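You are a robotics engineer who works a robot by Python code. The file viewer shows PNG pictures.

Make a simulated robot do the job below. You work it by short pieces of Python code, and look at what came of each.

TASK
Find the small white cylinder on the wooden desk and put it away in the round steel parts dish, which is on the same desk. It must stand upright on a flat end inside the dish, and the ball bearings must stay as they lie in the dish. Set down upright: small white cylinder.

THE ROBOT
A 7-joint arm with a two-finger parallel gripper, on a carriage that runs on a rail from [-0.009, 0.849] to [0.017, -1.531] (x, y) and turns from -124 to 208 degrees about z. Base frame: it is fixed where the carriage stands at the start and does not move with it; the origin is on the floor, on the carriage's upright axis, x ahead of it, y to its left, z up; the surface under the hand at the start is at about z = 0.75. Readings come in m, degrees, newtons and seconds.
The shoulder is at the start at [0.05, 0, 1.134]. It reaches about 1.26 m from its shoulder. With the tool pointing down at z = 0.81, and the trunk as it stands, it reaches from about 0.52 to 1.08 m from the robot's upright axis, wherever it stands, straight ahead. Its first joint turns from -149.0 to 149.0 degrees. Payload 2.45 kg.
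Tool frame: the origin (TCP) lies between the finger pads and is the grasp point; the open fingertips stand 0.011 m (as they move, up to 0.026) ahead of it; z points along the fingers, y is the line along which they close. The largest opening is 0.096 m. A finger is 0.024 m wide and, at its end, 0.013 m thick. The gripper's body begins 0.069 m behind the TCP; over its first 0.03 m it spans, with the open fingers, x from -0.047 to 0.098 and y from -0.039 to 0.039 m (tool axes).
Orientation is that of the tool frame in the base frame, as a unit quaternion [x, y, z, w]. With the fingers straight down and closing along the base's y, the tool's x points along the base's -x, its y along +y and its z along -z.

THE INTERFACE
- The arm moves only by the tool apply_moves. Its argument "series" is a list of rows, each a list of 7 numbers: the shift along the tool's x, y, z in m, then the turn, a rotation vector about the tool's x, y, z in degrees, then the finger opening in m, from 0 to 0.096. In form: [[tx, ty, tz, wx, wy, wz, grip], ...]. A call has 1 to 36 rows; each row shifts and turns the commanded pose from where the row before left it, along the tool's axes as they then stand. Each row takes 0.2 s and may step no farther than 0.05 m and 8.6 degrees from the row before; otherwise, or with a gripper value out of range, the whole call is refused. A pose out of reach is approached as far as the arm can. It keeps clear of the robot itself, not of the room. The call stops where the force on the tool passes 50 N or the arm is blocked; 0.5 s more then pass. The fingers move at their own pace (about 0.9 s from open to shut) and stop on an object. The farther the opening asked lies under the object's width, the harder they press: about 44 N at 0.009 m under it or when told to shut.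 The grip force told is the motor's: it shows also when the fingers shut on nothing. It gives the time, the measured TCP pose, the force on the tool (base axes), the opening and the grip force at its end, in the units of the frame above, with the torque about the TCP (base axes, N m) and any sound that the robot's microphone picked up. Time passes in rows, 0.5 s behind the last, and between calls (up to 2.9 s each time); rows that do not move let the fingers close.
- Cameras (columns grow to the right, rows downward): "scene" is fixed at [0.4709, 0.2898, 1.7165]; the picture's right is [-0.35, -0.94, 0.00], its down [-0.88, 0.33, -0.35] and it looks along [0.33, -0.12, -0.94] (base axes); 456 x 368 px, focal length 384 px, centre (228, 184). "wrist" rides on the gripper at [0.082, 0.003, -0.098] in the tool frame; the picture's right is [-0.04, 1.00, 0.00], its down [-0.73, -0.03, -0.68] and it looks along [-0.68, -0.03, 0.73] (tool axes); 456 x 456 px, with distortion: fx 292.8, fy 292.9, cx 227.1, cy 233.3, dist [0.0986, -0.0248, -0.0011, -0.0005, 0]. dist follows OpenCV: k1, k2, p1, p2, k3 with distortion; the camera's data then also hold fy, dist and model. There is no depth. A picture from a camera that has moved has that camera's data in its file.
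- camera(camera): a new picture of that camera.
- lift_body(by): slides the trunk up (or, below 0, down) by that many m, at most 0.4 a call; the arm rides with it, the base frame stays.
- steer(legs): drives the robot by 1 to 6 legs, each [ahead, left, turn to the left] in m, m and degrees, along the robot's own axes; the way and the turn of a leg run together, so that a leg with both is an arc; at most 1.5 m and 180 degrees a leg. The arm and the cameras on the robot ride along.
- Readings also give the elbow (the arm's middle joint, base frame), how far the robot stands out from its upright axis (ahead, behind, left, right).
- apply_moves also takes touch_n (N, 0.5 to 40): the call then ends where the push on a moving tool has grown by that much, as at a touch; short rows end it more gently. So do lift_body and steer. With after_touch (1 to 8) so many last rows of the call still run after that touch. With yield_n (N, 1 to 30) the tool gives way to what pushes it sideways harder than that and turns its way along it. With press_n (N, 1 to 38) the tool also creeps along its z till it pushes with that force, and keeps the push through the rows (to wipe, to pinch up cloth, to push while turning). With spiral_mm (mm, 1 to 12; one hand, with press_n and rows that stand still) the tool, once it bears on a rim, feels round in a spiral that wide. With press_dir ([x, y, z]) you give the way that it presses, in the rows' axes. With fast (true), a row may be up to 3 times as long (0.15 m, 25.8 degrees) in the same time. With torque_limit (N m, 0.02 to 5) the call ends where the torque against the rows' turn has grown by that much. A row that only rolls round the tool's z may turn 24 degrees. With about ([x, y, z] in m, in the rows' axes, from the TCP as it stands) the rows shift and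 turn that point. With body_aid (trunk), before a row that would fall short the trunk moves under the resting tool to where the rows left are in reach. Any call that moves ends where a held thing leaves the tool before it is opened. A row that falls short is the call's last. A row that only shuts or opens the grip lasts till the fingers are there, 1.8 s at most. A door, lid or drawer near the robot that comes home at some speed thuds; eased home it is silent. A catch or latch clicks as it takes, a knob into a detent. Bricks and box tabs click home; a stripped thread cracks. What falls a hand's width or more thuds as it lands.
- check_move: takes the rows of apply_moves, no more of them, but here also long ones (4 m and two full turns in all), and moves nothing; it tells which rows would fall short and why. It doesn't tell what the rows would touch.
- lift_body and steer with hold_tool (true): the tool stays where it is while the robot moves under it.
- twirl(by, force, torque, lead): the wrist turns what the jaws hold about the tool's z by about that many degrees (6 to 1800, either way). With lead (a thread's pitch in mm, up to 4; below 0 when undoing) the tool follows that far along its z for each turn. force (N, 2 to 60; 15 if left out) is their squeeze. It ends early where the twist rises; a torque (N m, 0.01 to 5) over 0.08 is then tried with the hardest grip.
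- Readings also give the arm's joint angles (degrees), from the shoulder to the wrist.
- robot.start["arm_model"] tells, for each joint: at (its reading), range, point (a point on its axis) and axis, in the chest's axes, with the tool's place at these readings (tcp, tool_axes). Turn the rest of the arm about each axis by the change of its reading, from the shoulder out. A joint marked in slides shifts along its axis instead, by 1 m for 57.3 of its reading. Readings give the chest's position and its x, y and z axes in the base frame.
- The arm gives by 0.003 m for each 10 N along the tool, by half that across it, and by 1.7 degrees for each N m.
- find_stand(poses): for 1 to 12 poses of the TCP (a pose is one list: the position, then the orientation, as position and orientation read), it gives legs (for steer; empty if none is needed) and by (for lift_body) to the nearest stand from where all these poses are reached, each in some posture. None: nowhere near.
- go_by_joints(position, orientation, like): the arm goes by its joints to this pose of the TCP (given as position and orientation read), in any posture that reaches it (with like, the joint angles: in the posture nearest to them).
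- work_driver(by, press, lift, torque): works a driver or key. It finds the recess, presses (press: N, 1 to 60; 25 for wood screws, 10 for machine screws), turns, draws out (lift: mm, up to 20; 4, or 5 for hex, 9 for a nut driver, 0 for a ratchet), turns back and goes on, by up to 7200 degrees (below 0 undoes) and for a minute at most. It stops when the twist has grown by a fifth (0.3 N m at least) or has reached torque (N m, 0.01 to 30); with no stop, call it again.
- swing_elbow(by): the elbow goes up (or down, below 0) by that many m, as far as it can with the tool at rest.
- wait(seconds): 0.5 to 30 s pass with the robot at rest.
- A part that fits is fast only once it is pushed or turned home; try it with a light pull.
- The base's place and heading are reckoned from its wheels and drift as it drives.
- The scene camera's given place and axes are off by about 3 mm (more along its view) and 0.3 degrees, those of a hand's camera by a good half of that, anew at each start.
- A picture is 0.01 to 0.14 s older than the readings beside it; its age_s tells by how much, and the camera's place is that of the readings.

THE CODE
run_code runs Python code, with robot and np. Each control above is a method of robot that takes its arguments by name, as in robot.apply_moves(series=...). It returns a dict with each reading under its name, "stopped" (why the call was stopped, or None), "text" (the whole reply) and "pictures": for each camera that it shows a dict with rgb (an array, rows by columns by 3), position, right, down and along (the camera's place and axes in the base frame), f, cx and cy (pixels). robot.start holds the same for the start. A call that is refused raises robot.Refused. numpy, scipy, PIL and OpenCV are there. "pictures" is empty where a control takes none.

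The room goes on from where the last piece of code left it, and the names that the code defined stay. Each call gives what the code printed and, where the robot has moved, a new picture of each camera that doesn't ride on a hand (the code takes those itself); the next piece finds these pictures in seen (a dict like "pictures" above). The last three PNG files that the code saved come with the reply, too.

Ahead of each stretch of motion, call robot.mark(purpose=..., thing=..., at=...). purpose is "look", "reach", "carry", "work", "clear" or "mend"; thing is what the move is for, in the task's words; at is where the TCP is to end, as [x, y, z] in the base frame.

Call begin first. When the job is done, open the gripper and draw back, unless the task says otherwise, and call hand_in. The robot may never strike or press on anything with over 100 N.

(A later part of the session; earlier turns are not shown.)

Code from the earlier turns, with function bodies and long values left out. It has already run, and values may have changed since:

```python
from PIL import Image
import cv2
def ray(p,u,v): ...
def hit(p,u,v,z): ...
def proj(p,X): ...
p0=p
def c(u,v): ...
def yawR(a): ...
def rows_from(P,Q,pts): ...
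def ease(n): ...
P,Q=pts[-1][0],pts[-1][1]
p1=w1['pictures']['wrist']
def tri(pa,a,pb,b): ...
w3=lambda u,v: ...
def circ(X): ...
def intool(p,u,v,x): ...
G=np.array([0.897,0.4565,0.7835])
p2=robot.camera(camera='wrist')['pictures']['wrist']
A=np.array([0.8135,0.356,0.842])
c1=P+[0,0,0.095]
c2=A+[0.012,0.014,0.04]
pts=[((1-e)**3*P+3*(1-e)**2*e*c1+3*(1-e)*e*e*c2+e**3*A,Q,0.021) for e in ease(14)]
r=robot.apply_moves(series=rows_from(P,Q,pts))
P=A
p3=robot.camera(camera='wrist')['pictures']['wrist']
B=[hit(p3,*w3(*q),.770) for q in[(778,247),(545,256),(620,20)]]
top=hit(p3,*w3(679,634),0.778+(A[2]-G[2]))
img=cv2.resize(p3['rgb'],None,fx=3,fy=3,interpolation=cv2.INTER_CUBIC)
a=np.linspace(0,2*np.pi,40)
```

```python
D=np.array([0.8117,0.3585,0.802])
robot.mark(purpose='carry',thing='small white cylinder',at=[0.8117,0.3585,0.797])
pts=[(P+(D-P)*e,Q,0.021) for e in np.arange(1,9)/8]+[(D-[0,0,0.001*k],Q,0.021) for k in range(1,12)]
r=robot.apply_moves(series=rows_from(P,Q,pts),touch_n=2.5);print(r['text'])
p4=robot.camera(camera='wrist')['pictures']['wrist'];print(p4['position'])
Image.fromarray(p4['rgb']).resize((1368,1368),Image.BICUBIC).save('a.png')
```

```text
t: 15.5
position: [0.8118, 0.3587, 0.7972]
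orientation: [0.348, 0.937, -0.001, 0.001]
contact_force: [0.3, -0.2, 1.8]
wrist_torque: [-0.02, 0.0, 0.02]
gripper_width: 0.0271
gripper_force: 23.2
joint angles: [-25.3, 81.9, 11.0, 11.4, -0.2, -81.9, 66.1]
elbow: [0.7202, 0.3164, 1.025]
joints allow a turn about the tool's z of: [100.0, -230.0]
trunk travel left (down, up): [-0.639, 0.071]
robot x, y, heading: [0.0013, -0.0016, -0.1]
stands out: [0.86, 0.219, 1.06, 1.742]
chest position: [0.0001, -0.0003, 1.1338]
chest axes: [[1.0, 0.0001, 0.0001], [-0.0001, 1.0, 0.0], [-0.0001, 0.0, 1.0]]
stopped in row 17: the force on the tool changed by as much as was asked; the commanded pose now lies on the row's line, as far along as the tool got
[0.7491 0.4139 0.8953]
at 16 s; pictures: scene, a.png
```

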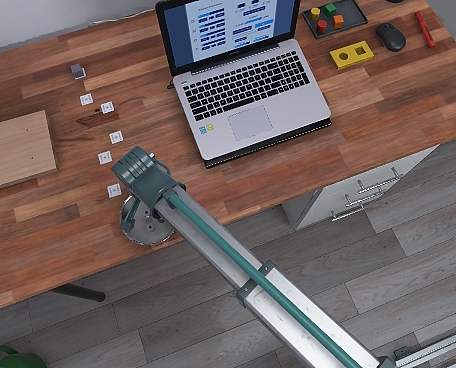

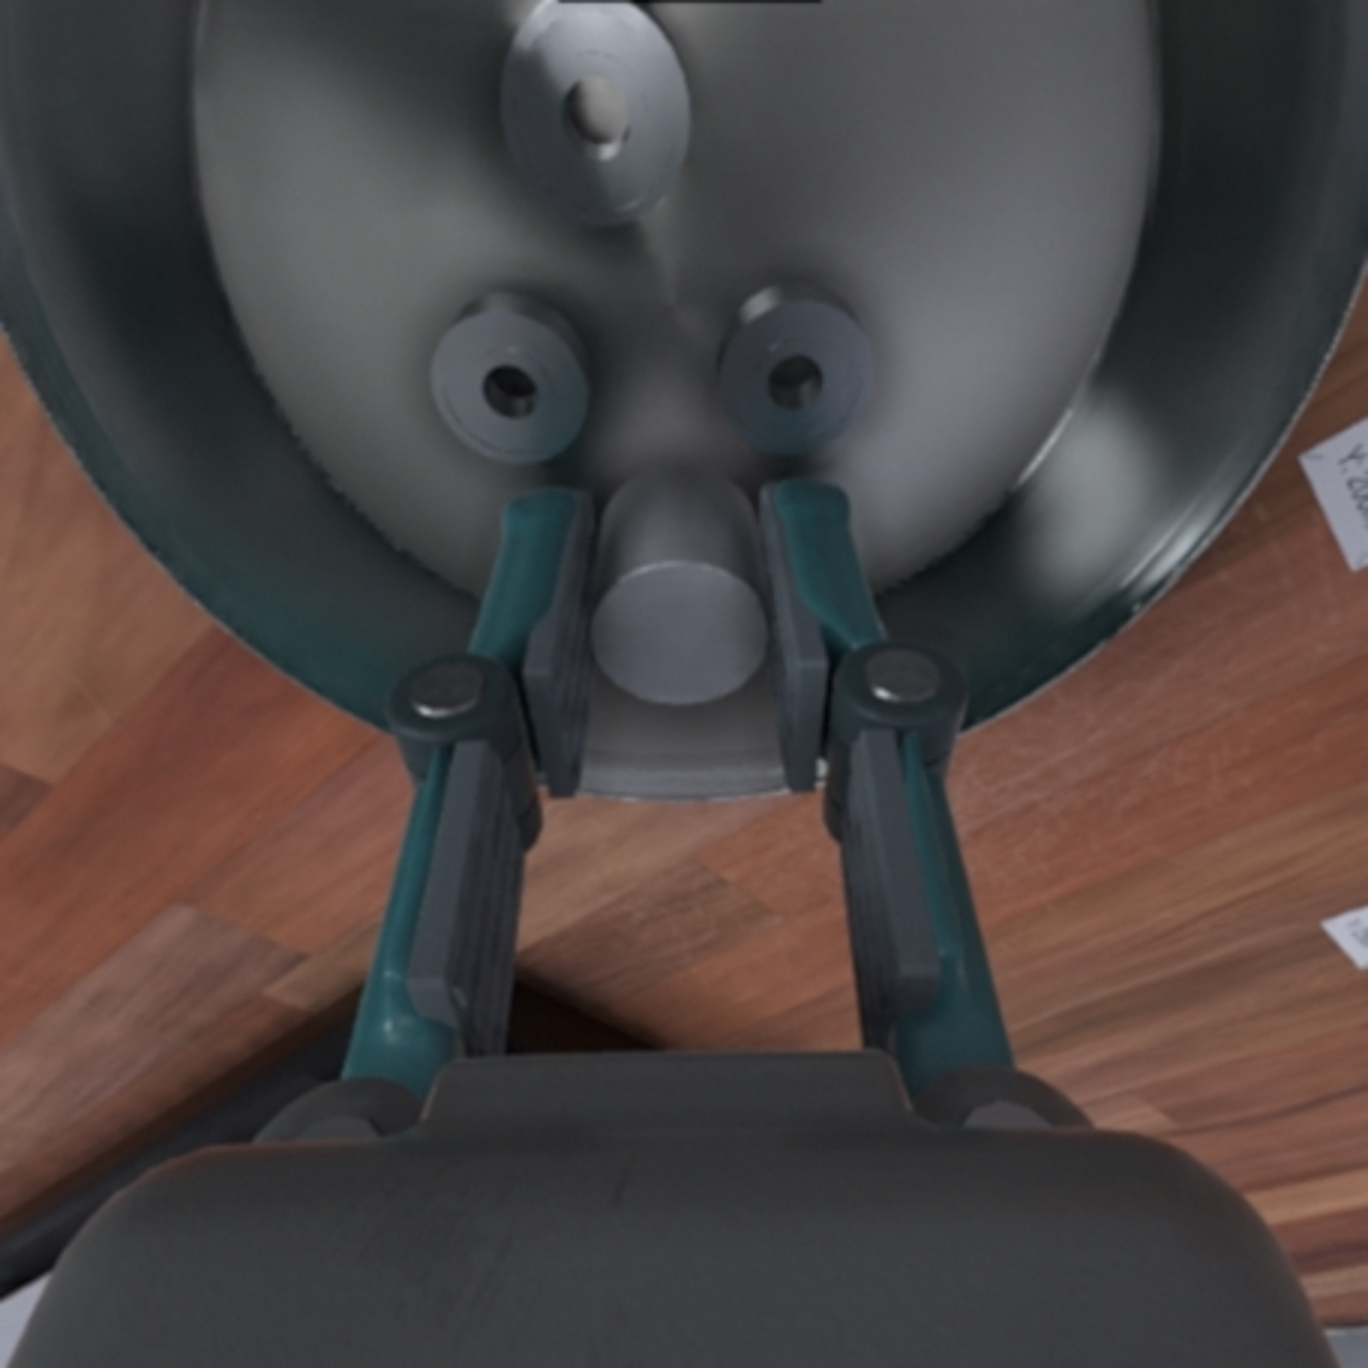

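```python
robot.mark(purpose='clear',thing='small white cylinder',at=[0.8117,0.3585,0.927])
e=np.r_[0,ease(9)]*0.13
rows=[[0,0,0,0,0,0,0.039]]+[[0,0,-float(b-a),0,0,0,0.039 if a<0.06 else 0.096] for a,b in zip(e[:-1],e[1:])]
r=robot.apply_moves(series=rows);print(r['text'])
p5=robot.camera(camera='wrist')['pictures']['wrist'];print(p5['position'])
Image.fromarray(p5['rgb']).resize((1368,1368),Image.BICUBIC).save('a.png')
print('expected bearings px',3*proj(p5,np.array(B)))
ps=robot.camera(camera='scene')['pictures']['scene']
Image.fromarray(np.hstack([p0['rgb'][160:260,85:195],ps['rgb'][160:260,85:195]])).resize((1320,600),Image.BICUBIC).save('b.png')
```

```text
t: 18.7
position: [0.8099, 0.3584, 0.9271]
orientation: [0.348, 0.937, 0.0, 0.002]
contact_force: [0.1, 1.3, 0.2]
wrist_torque: [0.02, 0.01, 0.01]
gripper_width: 0.0963
gripper_force: 0.1
joint angles: [-25.2, 90.7, 10.7, 11.1, -0.2, -90.6, 66.0]
elbow: [0.723, 0.3153, 1.1405]
joints allow a turn about the tool's z of: [100.0, -230.0]
trunk travel left (down, up): [-0.639, 0.071]
robot x, y, heading: [0.0013, -0.0016, -0.1]
stands out: [0.861, 0.218, 1.06, 1.742]
chest position: [0.0002, -0.0003, 1.1339]
chest axes: [[1.0, 0.0, 0.0], [0.0, 1.0, 0.0], [0.0, 0.0, 1.0]]
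[0.7499 0.4139 1.0256]
expected bearings px [[749.06837748 155.01683117]
 [581.09930111 161.95064771]
 [637.19201204 -12.6217397 ]]
at 19 s; pictures: scene, a.png, b.png
```

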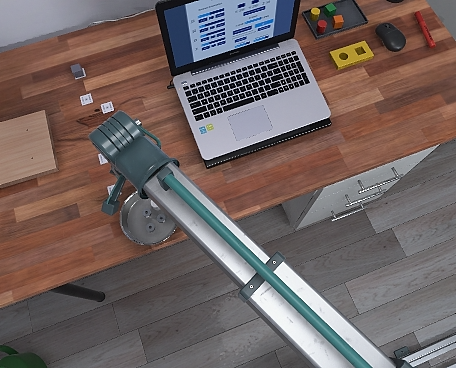

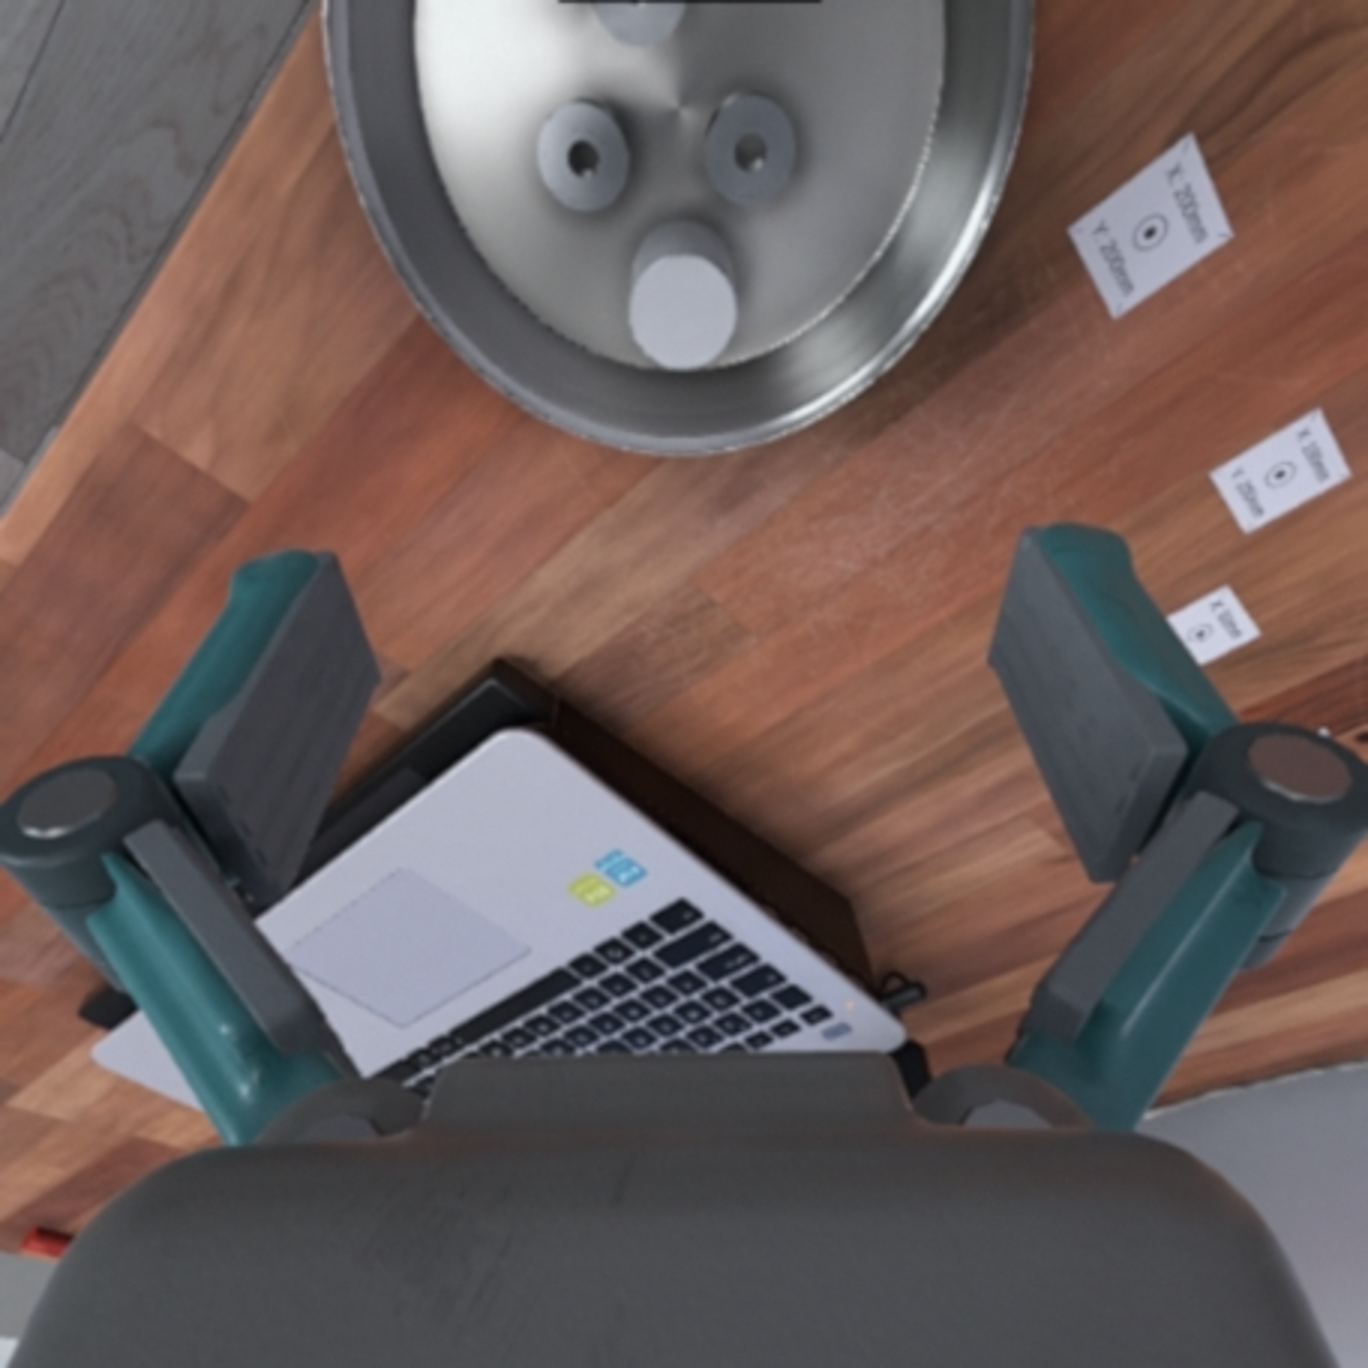

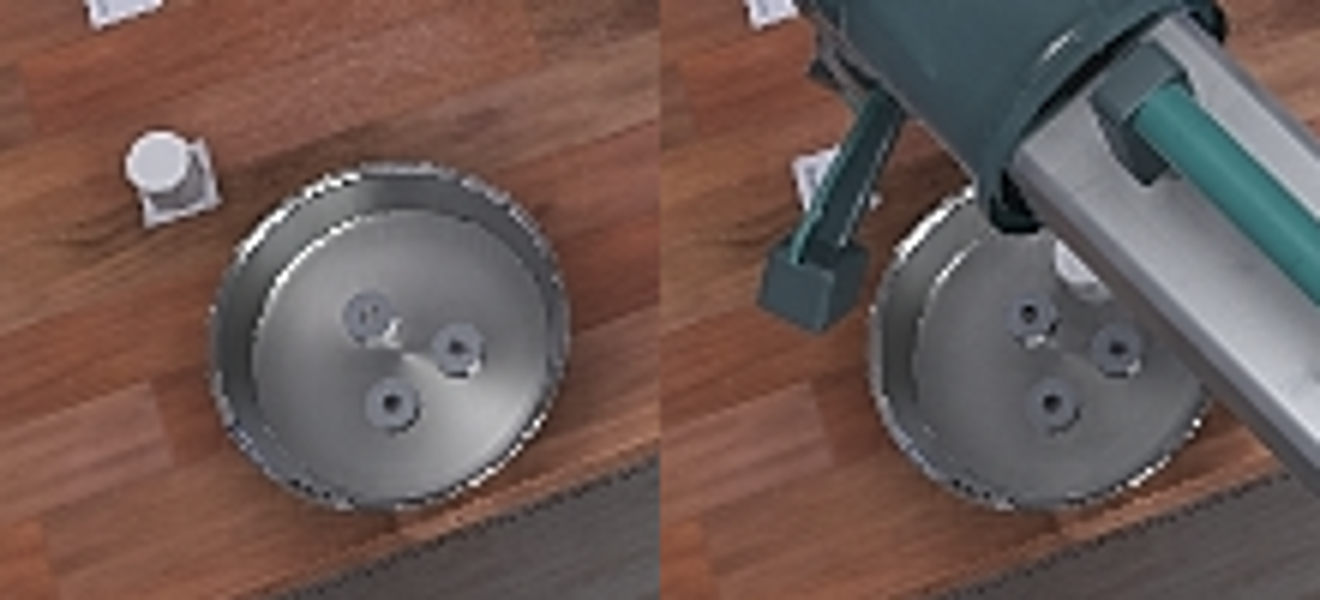

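Request:
hand_in()

```text
Handed in.
```

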